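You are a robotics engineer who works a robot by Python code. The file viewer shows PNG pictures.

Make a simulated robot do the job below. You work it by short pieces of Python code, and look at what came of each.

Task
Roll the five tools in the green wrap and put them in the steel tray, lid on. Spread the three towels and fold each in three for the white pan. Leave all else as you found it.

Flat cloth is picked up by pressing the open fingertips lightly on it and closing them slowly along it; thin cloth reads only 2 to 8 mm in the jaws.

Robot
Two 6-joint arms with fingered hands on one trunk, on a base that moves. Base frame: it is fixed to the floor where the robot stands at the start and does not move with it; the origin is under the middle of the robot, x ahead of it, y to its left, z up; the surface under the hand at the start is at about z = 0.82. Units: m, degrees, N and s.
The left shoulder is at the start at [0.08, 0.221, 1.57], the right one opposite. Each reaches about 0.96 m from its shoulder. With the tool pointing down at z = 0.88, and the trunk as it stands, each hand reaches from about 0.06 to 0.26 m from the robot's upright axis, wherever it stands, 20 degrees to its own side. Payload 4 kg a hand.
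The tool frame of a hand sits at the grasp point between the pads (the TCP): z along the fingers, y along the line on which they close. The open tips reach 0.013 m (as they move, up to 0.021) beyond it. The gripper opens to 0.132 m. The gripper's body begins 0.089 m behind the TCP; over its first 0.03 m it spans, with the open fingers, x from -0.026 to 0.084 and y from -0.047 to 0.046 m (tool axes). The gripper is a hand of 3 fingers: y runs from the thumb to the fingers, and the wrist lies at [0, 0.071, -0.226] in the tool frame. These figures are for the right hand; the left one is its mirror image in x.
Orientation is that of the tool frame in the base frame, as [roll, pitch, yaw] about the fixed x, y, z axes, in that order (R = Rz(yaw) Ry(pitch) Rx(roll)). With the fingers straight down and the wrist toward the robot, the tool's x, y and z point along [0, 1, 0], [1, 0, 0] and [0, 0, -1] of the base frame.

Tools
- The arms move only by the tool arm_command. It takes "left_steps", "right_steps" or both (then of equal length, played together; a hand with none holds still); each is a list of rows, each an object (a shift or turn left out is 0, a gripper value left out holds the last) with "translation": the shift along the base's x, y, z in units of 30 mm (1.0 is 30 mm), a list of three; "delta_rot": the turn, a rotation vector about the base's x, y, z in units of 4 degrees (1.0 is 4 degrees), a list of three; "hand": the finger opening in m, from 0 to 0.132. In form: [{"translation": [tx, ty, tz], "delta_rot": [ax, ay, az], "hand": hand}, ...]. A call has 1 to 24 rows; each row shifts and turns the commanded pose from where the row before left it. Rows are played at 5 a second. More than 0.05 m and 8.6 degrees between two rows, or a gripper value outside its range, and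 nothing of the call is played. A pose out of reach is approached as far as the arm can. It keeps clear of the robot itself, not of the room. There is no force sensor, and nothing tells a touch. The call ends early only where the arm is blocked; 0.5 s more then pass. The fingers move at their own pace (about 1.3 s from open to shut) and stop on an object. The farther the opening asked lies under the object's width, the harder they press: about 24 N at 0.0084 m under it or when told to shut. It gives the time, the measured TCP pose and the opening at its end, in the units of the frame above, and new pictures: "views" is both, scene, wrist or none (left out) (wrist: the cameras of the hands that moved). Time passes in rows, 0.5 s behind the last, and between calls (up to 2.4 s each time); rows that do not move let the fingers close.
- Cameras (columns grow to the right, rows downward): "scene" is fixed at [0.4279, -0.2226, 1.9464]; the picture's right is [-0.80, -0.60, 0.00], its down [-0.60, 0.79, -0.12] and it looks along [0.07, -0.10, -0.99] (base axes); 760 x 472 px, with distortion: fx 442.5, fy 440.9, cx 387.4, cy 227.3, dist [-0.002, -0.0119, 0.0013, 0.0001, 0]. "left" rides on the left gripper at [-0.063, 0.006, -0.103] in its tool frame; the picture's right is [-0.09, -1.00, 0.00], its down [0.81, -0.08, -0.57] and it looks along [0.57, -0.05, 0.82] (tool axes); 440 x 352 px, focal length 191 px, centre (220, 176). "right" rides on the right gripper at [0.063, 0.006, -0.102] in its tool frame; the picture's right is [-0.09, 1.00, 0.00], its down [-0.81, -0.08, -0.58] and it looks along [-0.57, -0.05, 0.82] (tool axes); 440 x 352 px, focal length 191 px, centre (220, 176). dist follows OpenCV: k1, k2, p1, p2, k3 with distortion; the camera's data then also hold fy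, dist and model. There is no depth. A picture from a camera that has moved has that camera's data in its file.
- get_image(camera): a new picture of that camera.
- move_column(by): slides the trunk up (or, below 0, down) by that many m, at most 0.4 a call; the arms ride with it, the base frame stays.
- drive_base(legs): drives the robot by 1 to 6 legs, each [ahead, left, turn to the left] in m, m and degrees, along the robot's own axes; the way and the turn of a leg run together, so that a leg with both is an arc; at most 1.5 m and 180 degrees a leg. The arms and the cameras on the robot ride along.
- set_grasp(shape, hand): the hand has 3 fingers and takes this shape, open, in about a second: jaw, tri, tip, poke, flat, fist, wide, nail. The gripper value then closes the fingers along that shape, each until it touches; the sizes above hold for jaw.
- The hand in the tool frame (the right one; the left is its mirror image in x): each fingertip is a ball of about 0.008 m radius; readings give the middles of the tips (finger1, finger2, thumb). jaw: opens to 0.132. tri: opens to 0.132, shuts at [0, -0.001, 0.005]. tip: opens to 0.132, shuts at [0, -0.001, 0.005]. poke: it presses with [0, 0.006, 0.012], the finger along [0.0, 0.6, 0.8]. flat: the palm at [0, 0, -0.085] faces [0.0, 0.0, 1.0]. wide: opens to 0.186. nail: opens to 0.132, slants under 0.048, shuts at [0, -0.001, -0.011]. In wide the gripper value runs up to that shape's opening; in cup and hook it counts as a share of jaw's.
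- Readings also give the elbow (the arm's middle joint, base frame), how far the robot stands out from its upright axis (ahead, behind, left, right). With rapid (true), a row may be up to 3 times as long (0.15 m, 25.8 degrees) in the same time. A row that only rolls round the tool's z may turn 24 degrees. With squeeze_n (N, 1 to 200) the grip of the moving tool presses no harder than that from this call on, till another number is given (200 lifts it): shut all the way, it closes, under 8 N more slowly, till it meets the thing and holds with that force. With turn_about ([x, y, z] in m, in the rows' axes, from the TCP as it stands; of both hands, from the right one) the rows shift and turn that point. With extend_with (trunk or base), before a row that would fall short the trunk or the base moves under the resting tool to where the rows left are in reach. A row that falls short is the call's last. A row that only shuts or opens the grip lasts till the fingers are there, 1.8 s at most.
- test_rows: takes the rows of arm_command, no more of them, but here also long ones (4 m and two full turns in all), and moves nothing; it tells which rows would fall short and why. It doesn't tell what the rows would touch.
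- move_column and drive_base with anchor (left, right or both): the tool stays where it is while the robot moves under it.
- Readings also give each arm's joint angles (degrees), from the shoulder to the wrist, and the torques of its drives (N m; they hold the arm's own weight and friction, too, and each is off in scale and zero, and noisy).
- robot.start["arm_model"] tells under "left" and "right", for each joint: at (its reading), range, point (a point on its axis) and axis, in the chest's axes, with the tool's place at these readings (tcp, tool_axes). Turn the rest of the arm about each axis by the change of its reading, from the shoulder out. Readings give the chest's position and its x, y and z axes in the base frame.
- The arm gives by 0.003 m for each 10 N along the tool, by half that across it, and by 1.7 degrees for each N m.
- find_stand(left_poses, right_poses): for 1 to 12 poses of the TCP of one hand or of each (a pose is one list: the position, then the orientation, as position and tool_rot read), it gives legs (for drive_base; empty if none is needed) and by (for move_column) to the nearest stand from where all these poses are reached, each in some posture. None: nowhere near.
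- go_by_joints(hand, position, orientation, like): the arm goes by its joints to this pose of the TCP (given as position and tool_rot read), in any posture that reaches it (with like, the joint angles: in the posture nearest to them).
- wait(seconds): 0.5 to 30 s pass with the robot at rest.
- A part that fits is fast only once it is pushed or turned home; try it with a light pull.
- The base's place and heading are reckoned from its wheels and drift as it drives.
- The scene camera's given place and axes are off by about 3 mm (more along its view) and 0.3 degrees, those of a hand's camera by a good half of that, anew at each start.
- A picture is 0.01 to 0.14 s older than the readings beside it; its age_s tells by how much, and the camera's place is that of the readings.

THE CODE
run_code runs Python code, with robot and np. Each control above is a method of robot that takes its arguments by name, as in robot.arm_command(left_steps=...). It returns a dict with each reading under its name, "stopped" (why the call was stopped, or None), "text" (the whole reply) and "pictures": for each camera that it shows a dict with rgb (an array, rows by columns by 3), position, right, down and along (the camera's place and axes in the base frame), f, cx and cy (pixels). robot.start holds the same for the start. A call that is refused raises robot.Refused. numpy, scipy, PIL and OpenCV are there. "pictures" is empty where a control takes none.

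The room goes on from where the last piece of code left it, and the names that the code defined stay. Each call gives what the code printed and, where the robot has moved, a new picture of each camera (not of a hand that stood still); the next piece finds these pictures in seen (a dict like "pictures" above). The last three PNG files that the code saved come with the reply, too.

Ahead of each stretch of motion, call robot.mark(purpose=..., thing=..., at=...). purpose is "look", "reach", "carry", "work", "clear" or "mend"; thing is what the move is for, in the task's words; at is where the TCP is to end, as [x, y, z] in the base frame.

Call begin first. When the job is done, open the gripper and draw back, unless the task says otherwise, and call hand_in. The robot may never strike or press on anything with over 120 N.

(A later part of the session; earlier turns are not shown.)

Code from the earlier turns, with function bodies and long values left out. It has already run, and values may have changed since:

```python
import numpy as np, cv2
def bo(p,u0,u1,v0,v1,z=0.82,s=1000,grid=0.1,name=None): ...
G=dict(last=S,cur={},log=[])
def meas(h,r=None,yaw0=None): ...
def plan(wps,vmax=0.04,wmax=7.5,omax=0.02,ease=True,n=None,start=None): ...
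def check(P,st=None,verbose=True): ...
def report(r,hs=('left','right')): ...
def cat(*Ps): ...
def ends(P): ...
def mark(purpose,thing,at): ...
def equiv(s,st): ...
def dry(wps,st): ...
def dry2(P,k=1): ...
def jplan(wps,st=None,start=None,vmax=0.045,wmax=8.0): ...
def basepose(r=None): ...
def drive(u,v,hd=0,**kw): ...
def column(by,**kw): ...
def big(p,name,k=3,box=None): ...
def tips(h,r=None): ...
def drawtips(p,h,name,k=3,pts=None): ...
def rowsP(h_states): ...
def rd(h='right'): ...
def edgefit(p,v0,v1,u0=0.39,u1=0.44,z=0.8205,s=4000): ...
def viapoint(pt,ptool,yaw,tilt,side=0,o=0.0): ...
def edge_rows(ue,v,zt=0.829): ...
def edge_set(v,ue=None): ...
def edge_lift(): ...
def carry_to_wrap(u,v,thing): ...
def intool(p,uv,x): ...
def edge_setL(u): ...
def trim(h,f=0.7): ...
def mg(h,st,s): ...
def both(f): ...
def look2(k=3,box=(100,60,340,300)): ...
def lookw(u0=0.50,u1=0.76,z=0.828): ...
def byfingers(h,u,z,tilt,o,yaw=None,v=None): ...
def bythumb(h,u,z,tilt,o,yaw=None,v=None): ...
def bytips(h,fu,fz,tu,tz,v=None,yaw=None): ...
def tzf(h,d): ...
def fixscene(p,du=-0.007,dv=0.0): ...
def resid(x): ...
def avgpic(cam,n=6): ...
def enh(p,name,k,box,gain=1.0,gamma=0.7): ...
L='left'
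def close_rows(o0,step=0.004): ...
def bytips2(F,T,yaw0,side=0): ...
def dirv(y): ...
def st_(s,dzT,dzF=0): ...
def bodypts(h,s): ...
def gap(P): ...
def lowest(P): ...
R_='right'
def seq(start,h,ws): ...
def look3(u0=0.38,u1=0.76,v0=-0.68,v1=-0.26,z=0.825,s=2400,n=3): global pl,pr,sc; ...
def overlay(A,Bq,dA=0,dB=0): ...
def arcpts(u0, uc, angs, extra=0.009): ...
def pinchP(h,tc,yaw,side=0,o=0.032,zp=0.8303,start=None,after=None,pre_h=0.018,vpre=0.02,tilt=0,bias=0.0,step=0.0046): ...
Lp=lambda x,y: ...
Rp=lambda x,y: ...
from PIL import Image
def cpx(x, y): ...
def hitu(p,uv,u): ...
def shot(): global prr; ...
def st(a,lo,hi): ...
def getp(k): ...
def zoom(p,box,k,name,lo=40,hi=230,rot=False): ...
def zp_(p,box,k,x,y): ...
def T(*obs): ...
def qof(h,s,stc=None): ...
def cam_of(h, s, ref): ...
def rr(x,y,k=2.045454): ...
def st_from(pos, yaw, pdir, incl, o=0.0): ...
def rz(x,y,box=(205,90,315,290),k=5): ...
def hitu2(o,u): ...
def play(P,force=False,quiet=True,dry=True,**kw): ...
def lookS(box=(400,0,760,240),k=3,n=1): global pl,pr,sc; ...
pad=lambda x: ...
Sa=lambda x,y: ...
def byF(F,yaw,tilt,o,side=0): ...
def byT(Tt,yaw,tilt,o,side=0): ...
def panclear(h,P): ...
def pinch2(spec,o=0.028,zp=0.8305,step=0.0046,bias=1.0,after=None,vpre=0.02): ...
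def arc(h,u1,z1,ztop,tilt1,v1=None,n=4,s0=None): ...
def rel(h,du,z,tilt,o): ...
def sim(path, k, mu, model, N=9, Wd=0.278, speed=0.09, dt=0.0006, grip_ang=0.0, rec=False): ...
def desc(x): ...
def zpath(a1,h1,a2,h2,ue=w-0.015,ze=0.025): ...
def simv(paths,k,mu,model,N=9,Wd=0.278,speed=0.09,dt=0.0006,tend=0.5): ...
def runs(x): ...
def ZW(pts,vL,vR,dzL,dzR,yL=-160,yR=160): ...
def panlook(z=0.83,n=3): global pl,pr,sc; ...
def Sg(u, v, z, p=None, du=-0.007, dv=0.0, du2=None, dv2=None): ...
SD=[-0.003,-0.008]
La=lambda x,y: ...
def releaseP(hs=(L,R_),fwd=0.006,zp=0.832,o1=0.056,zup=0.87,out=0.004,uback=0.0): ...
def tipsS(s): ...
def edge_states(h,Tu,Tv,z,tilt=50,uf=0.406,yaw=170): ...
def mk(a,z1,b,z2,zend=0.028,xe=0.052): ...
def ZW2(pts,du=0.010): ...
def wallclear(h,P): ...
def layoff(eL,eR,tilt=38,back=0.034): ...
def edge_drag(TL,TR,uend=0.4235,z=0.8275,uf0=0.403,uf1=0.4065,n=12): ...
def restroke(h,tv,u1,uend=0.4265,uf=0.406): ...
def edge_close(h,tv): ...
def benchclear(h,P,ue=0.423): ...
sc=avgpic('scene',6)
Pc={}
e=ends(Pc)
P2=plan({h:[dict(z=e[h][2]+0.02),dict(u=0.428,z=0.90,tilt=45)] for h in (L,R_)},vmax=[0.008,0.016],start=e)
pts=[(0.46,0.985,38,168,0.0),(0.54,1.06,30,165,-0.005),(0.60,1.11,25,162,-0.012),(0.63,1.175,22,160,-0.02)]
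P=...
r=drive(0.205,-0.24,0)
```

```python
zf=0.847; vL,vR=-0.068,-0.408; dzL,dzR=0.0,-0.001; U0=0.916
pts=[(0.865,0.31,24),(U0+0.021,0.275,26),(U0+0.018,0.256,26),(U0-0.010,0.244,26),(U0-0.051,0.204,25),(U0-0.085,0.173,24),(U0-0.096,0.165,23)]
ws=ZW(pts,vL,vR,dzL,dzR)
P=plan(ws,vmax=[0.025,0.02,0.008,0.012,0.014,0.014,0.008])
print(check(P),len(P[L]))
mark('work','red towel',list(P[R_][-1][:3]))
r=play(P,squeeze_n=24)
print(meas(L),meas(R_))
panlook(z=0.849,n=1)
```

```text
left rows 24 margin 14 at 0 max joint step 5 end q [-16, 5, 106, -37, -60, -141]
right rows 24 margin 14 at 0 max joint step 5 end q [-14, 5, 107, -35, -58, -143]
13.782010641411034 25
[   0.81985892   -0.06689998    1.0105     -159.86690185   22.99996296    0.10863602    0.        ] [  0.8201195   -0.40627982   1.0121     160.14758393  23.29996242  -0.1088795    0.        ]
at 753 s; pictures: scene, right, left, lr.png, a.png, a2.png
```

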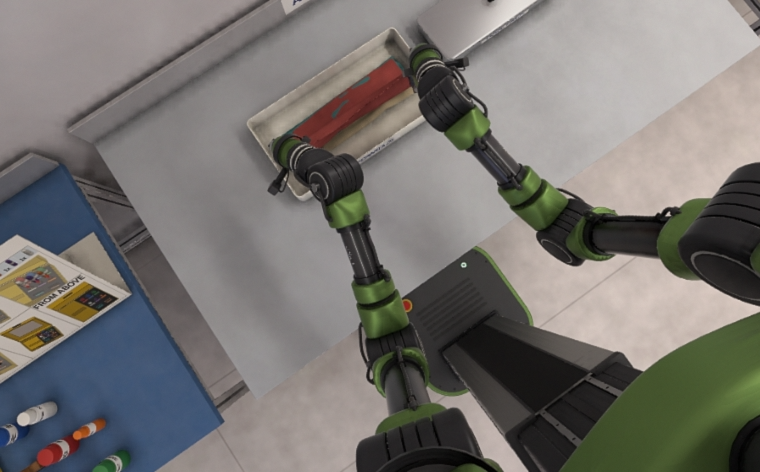

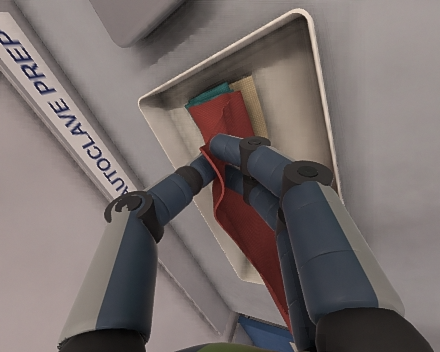

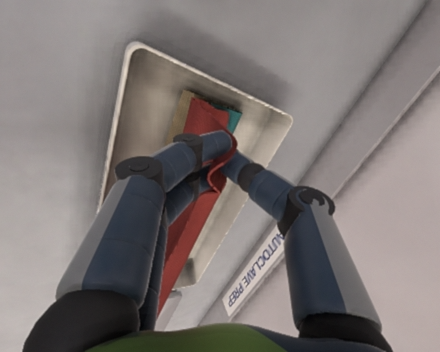

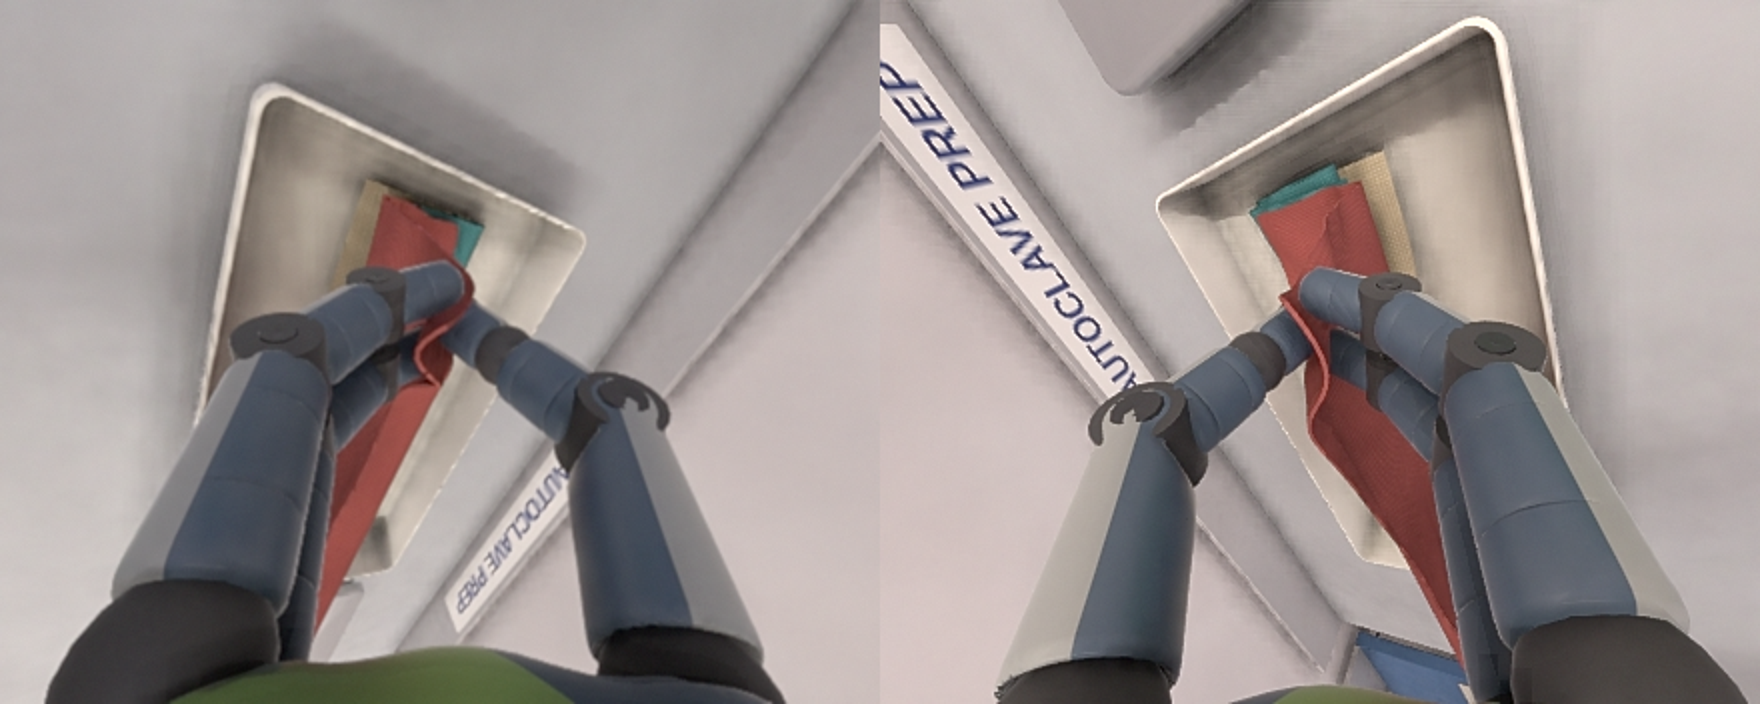

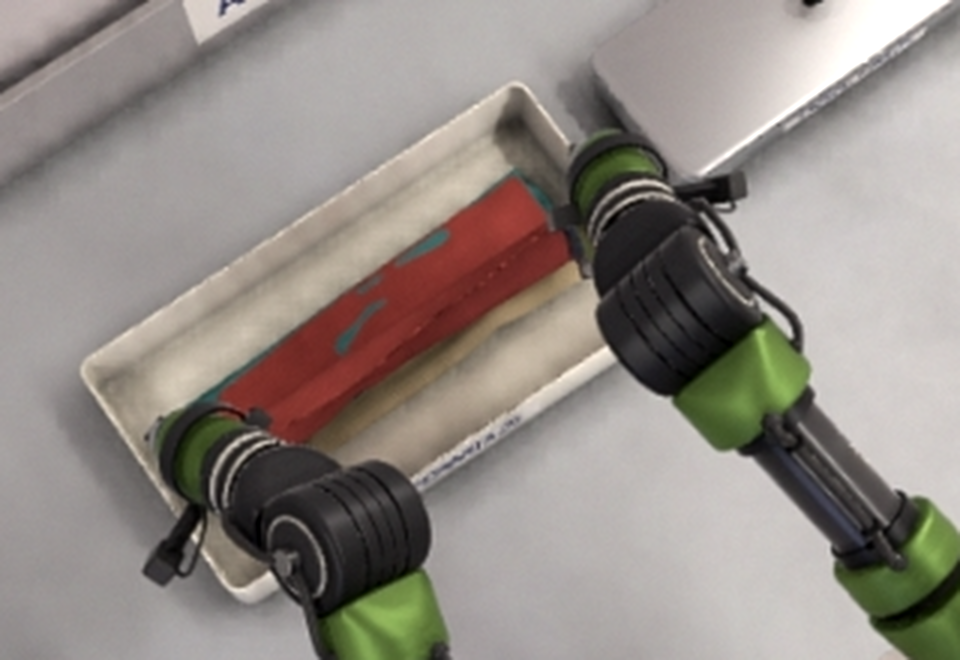

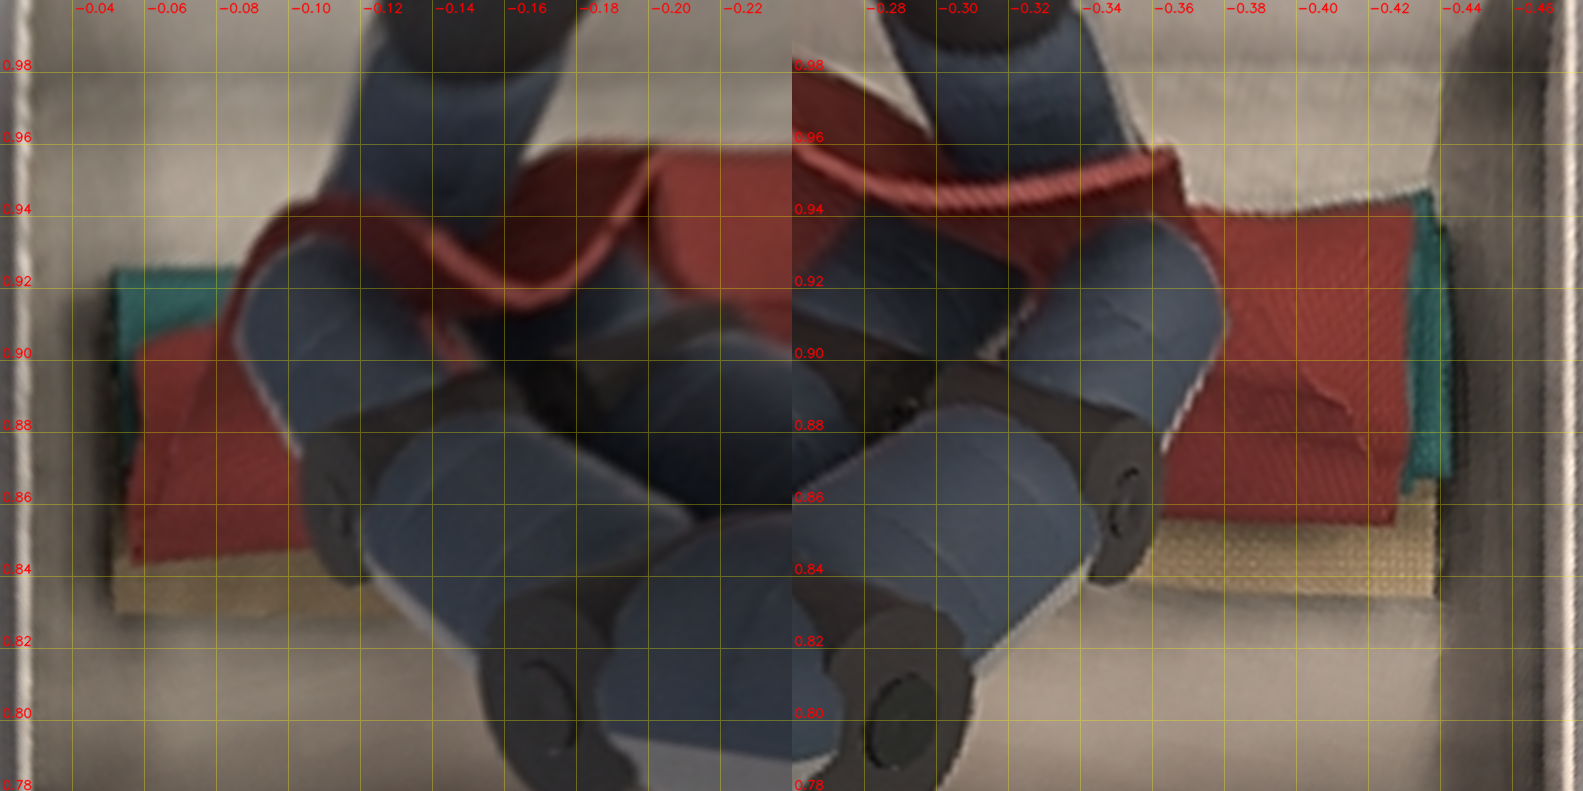

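```python
pl=avgpic('left',5);sc=avgpic('scene',5)
zoom(pl,(175,80,255,150),16,'a.png',5,150)
Image.fromarray(st(bo(fixscene(sc,*SD),0.80,1.0,-0.48,-0.02,z=0.849,s=3600,grid=0.02),5,170)).save('o0.png')
```

```text
at 759 s; pictures: a.png, o0.png
```

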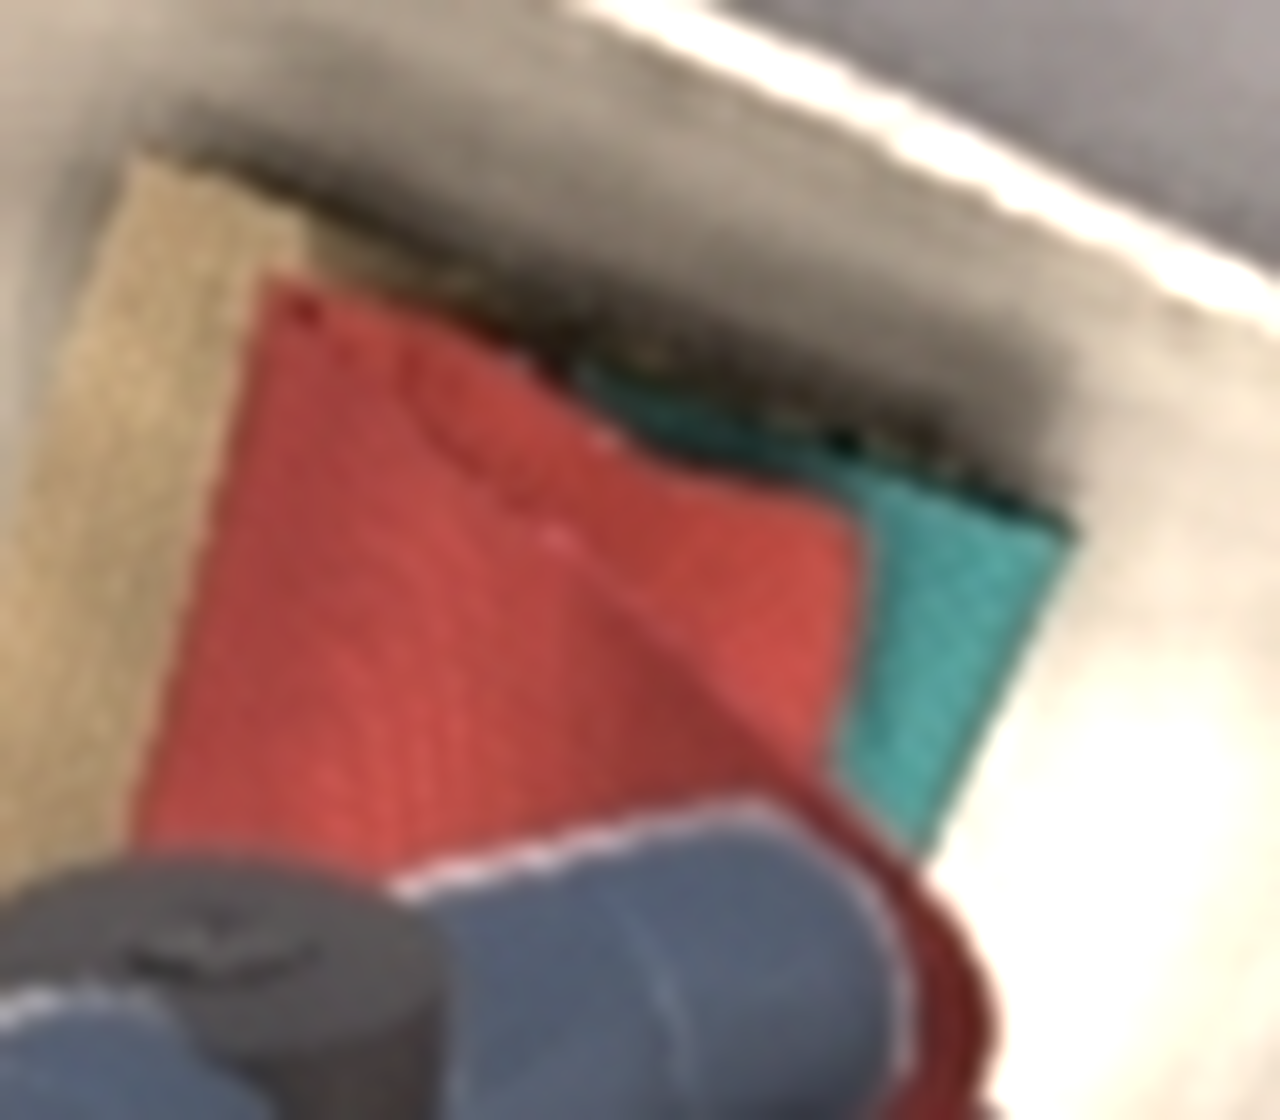

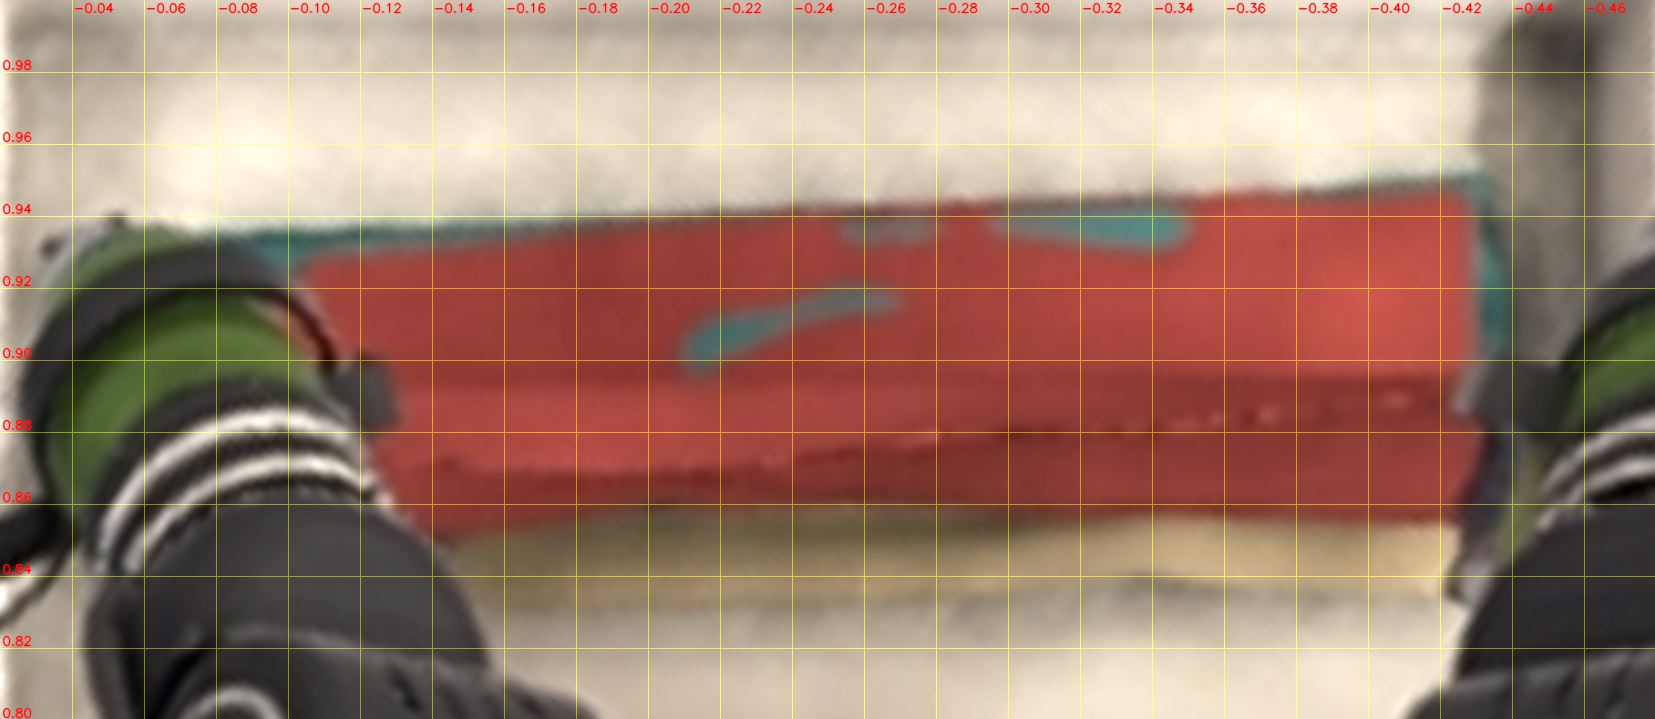

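```python
pts=[(U0-0.05,0.212,25),(U0-0.005,0.258,26),(U0+0.036,0.262,27)]
ws=ZW(pts,vL,vR,dzL,dzR); ws[R_][-1][0]-=0.008
P=plan(ws,vmax=0.018)
print(check(P),len(P[L]))
mark('mend','red towel',list(P[R_][-1][:3]))
r=play(P,squeeze_n=24)
print(meas(L),meas(R_))
panlook(z=0.849,n=1)
zoom(pl,(140,60,260,160),10,'a.png',5,150)
```

```text
left rows 11 margin 24 at 8 max joint step 4 end q [-13, 27, 91, -36, -60, -146]
right rows 11 margin 22 at 8 max joint step 3 end q [-11, 25, 94, -33, -60, -148]
22.480348228624564 12
[   0.95182914   -0.06521745    1.1083     -159.90788382   26.89982291    0.22426592    0.        ] [  0.94471481  -0.40617861   1.1098     160.1396982   26.99995554  -0.11223259   0.        ]
at 764 s; pictures: scene, right, left, lr.png, a2.png, a.png
```

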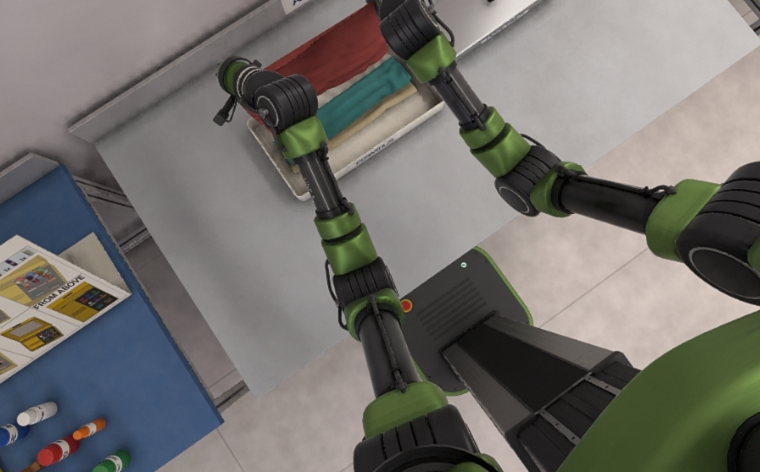

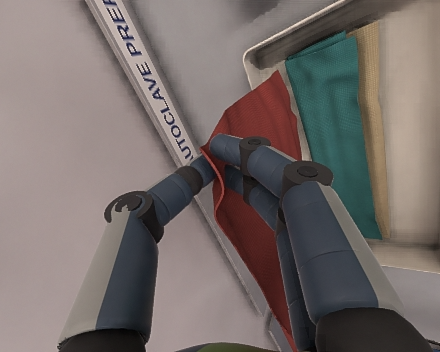

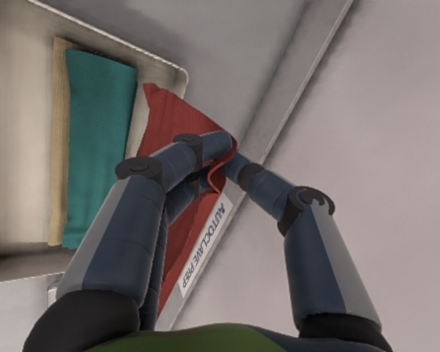

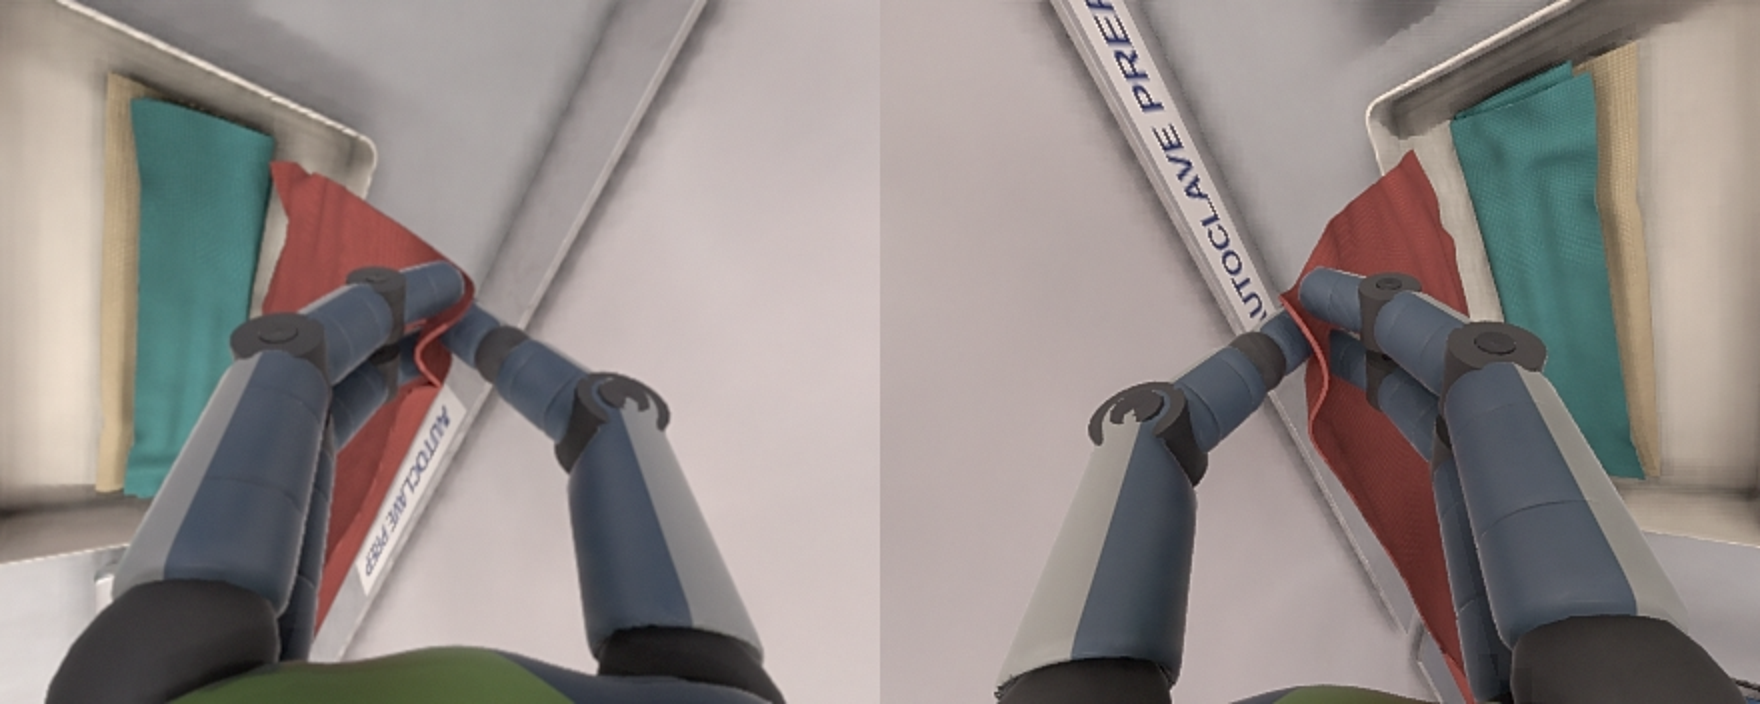

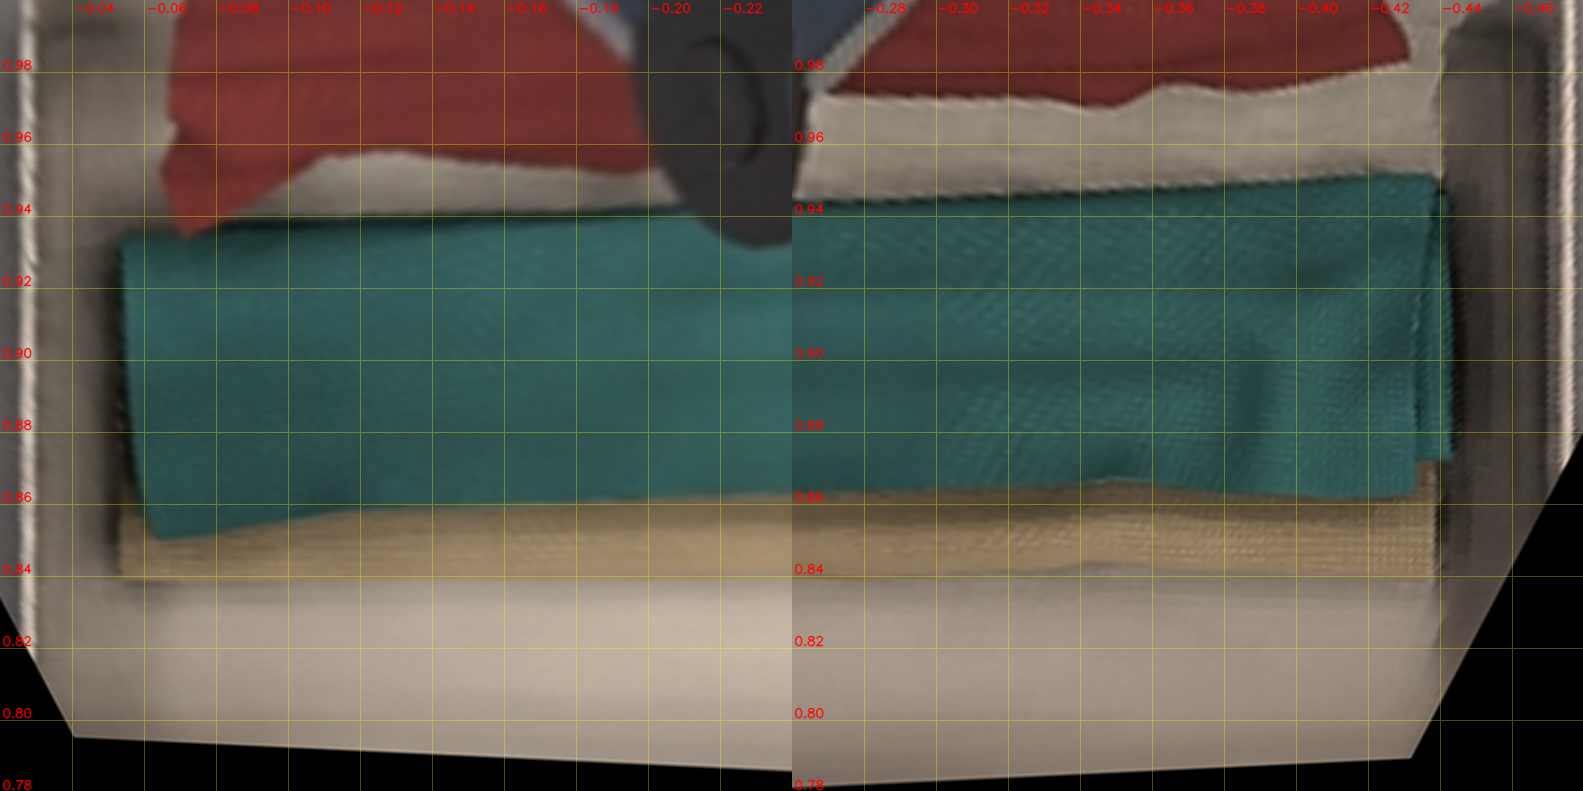

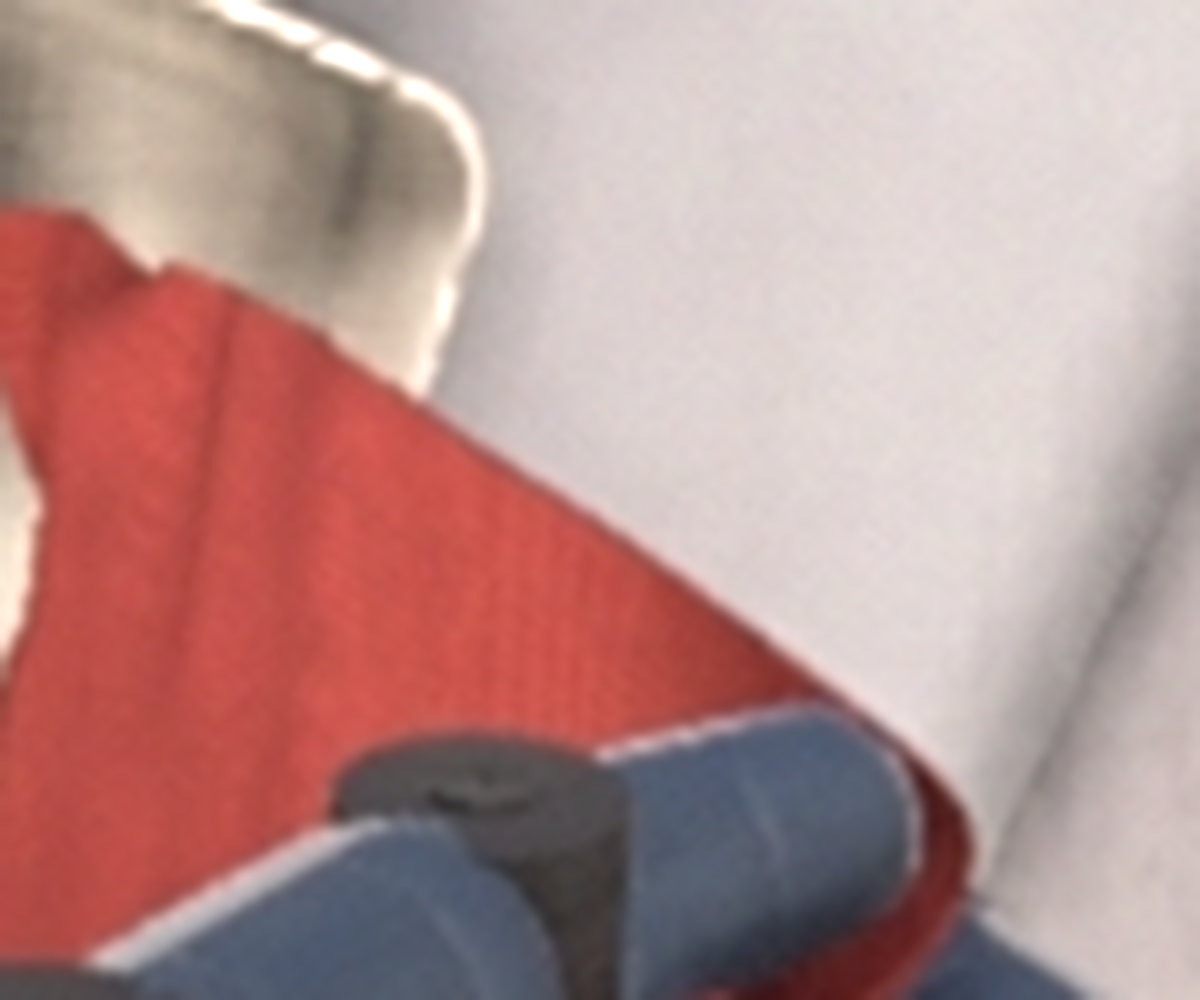

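```python
pL=[(0.968,0.250,27),(0.968,0.230,27),(0.935,0.229,26),(0.900,0.228,26),(0.880,0.222,26),(U0-0.058,0.200,25),(U0-0.085,0.174,24),(U0-0.096,0.165,23)]
pR=[(0.955,0.256,27),(0.955,0.246,27),(0.930,0.244,26),(0.903,0.238,26),(0.885,0.224,26),(U0-0.055,0.200,25),(U0-0.085,0.173,24),(U0-0.096,0.165,23)]
ws={L:ZW(pL,vL-0.002,vR,dzL,dzR)[L],R_:ZW(pR,vL,vR-0.002,dzL,dzR)[R_]}
Pa=plan({h:w[:5] for h,w in ws.items()},vmax=[0.012,0.008,0.008,0.008,0.008])
print(check(Pa),len(Pa[L]))
mark('mend','red towel',list(Pa[R_][-1][:3]))
r=play(Pa,squeeze_n=24)
print(meas(L),meas(R_))
panlook(z=0.849,n=1)
zoom(pl,(140,60,260,160),10,'a.png',5,150)
```

```text
left rows 17 margin 26 at 0 max joint step 3 end q [-15, 15, 102, -37, -61, -144]
right rows 17 margin 24 at 0 max joint step 2 end q [-12, 15, 102, -34, -60, -147]
24.0166841173247 18
[   0.87921284   -0.06750091    1.0674     -160.06035984   26.09995725    0.11135513    0.        ] [  0.88661904  -0.4071642    1.0721     160.43985676  26.19995706   0.11145059   0.        ]
at 770 s; pictures: scene, right, left, lr.png, a2.png, a.png
```

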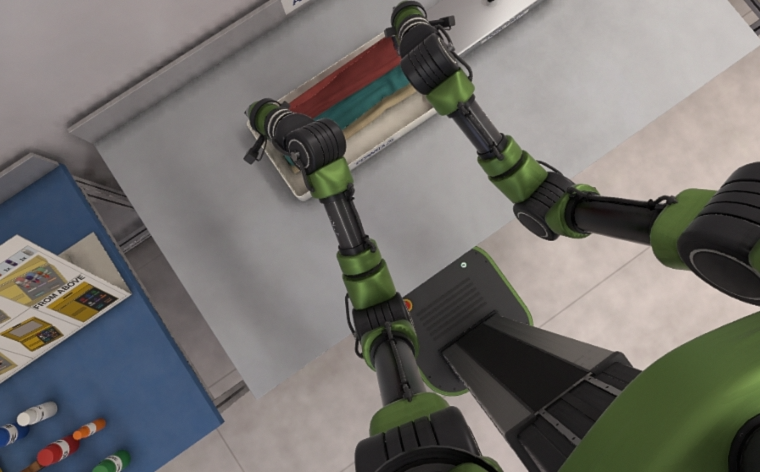

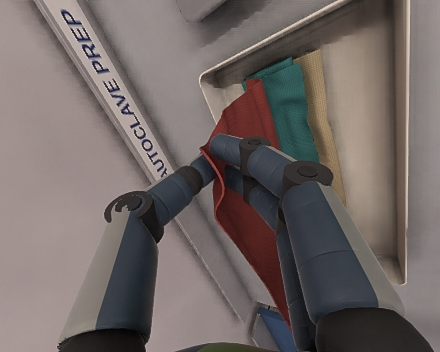

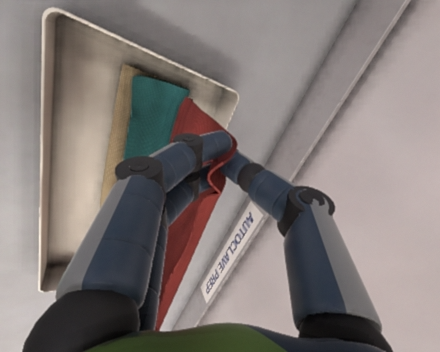

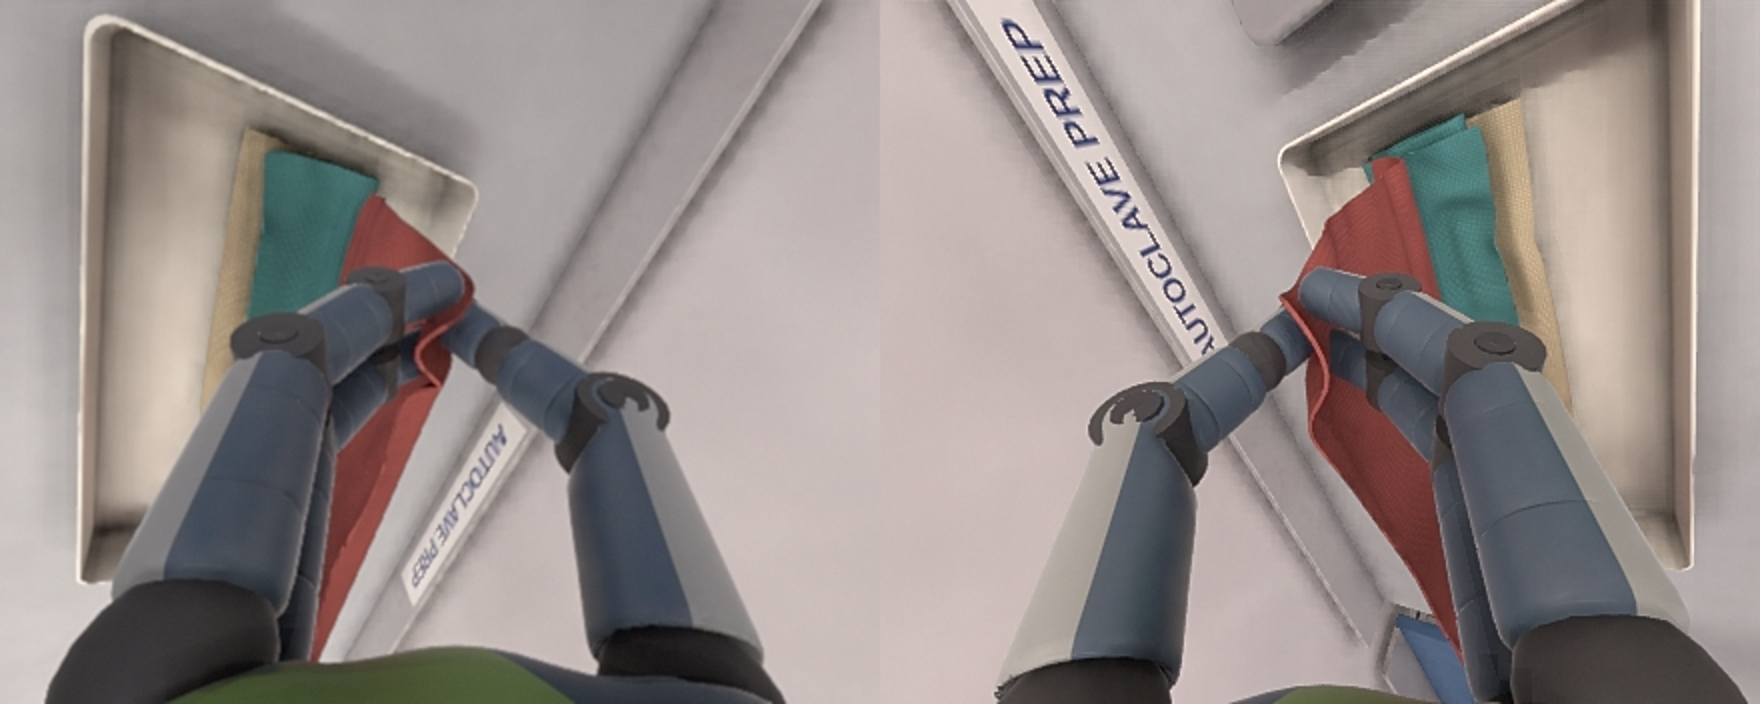

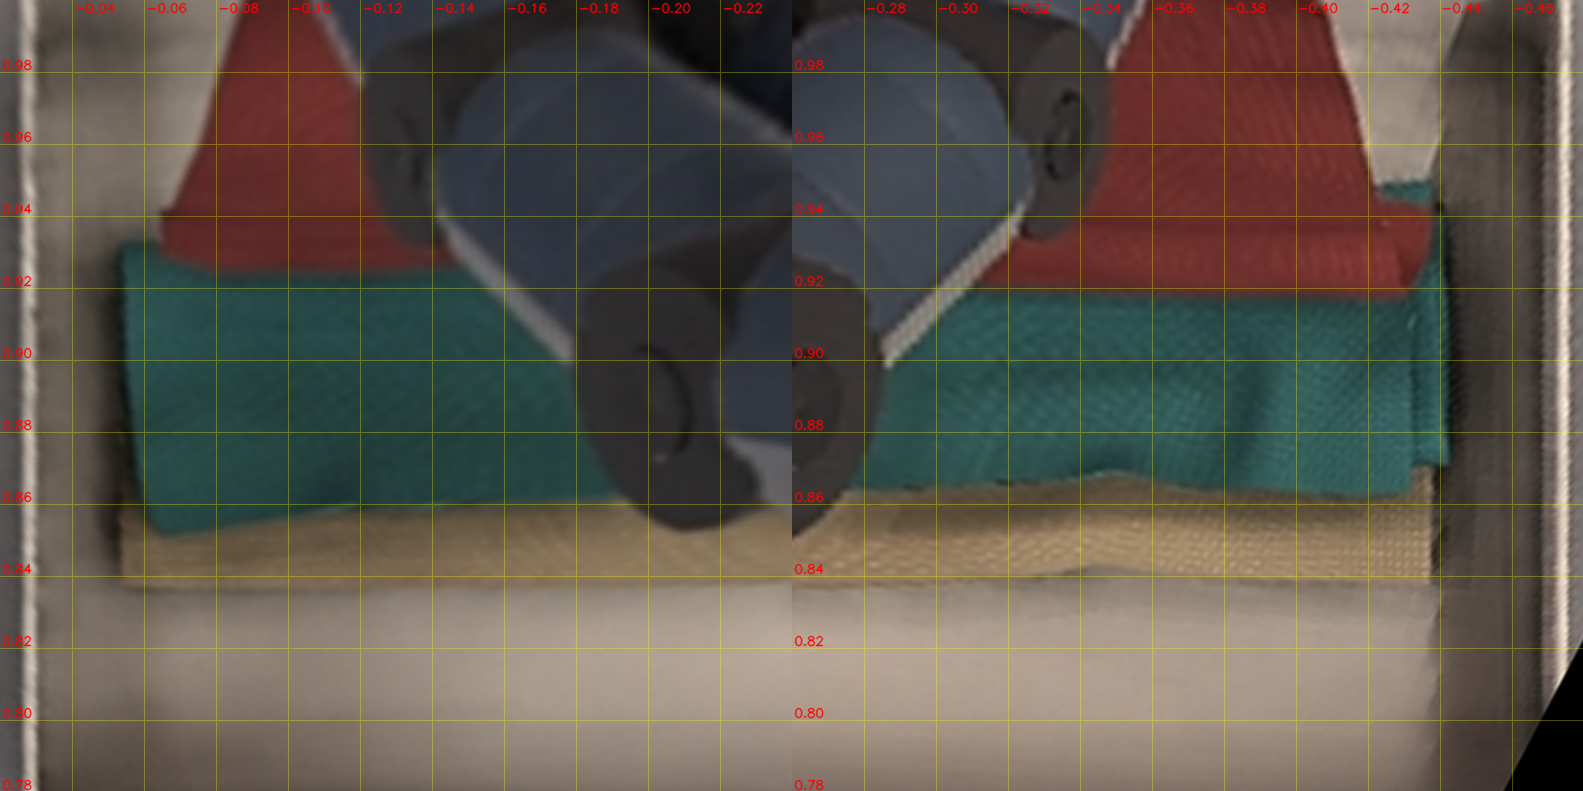

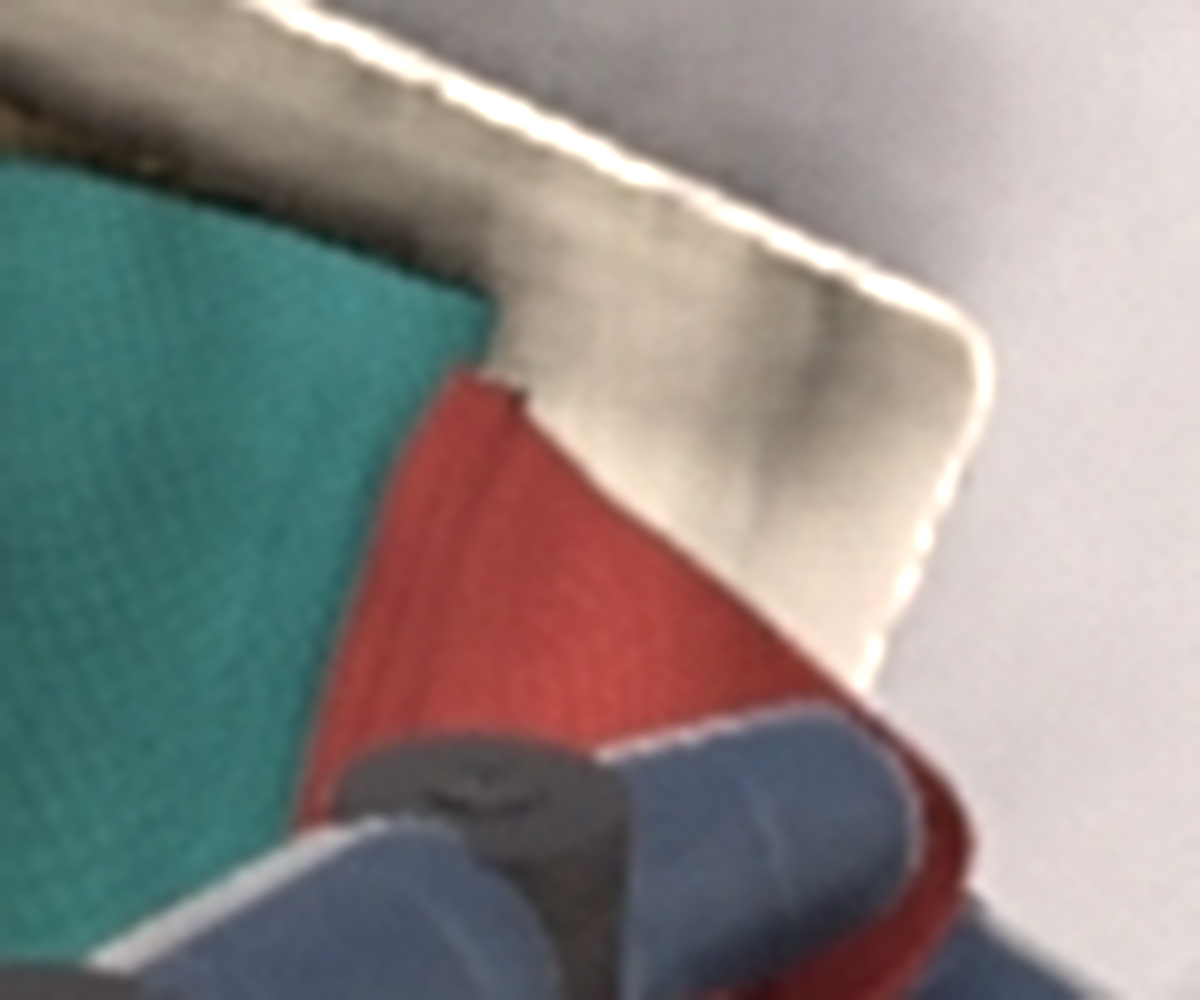

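```python
ws={L:ZW([(0.848,0.221,25)],vL-0.002,vR,dzL,dzR)[L],R_:ZW([(0.866,0.212,25)],vL,vR-0.002,dzL,dzR)[R_]}
Pa=plan(ws,vmax=0.007)
mark('work','red towel',list(Pa[R_][-1][:3]))
r=play(Pa,squeeze_n=24)
print(meas(L),meas(R_))
panlook(z=0.849,n=1)
zoom(pl,(140,60,260,160),10,'a.png',5,150)
```

```text
[   0.84657385   -0.06843693    1.0674     -160.06881995   25.09963209    0.33128283    0.        ] [  0.86669013  -0.40866038   1.0597     159.94401997  24.99995931  -0.11033777   0.        ]
at 773 s; pictures: scene, right, left, lr.png, a2.png, a.png
```

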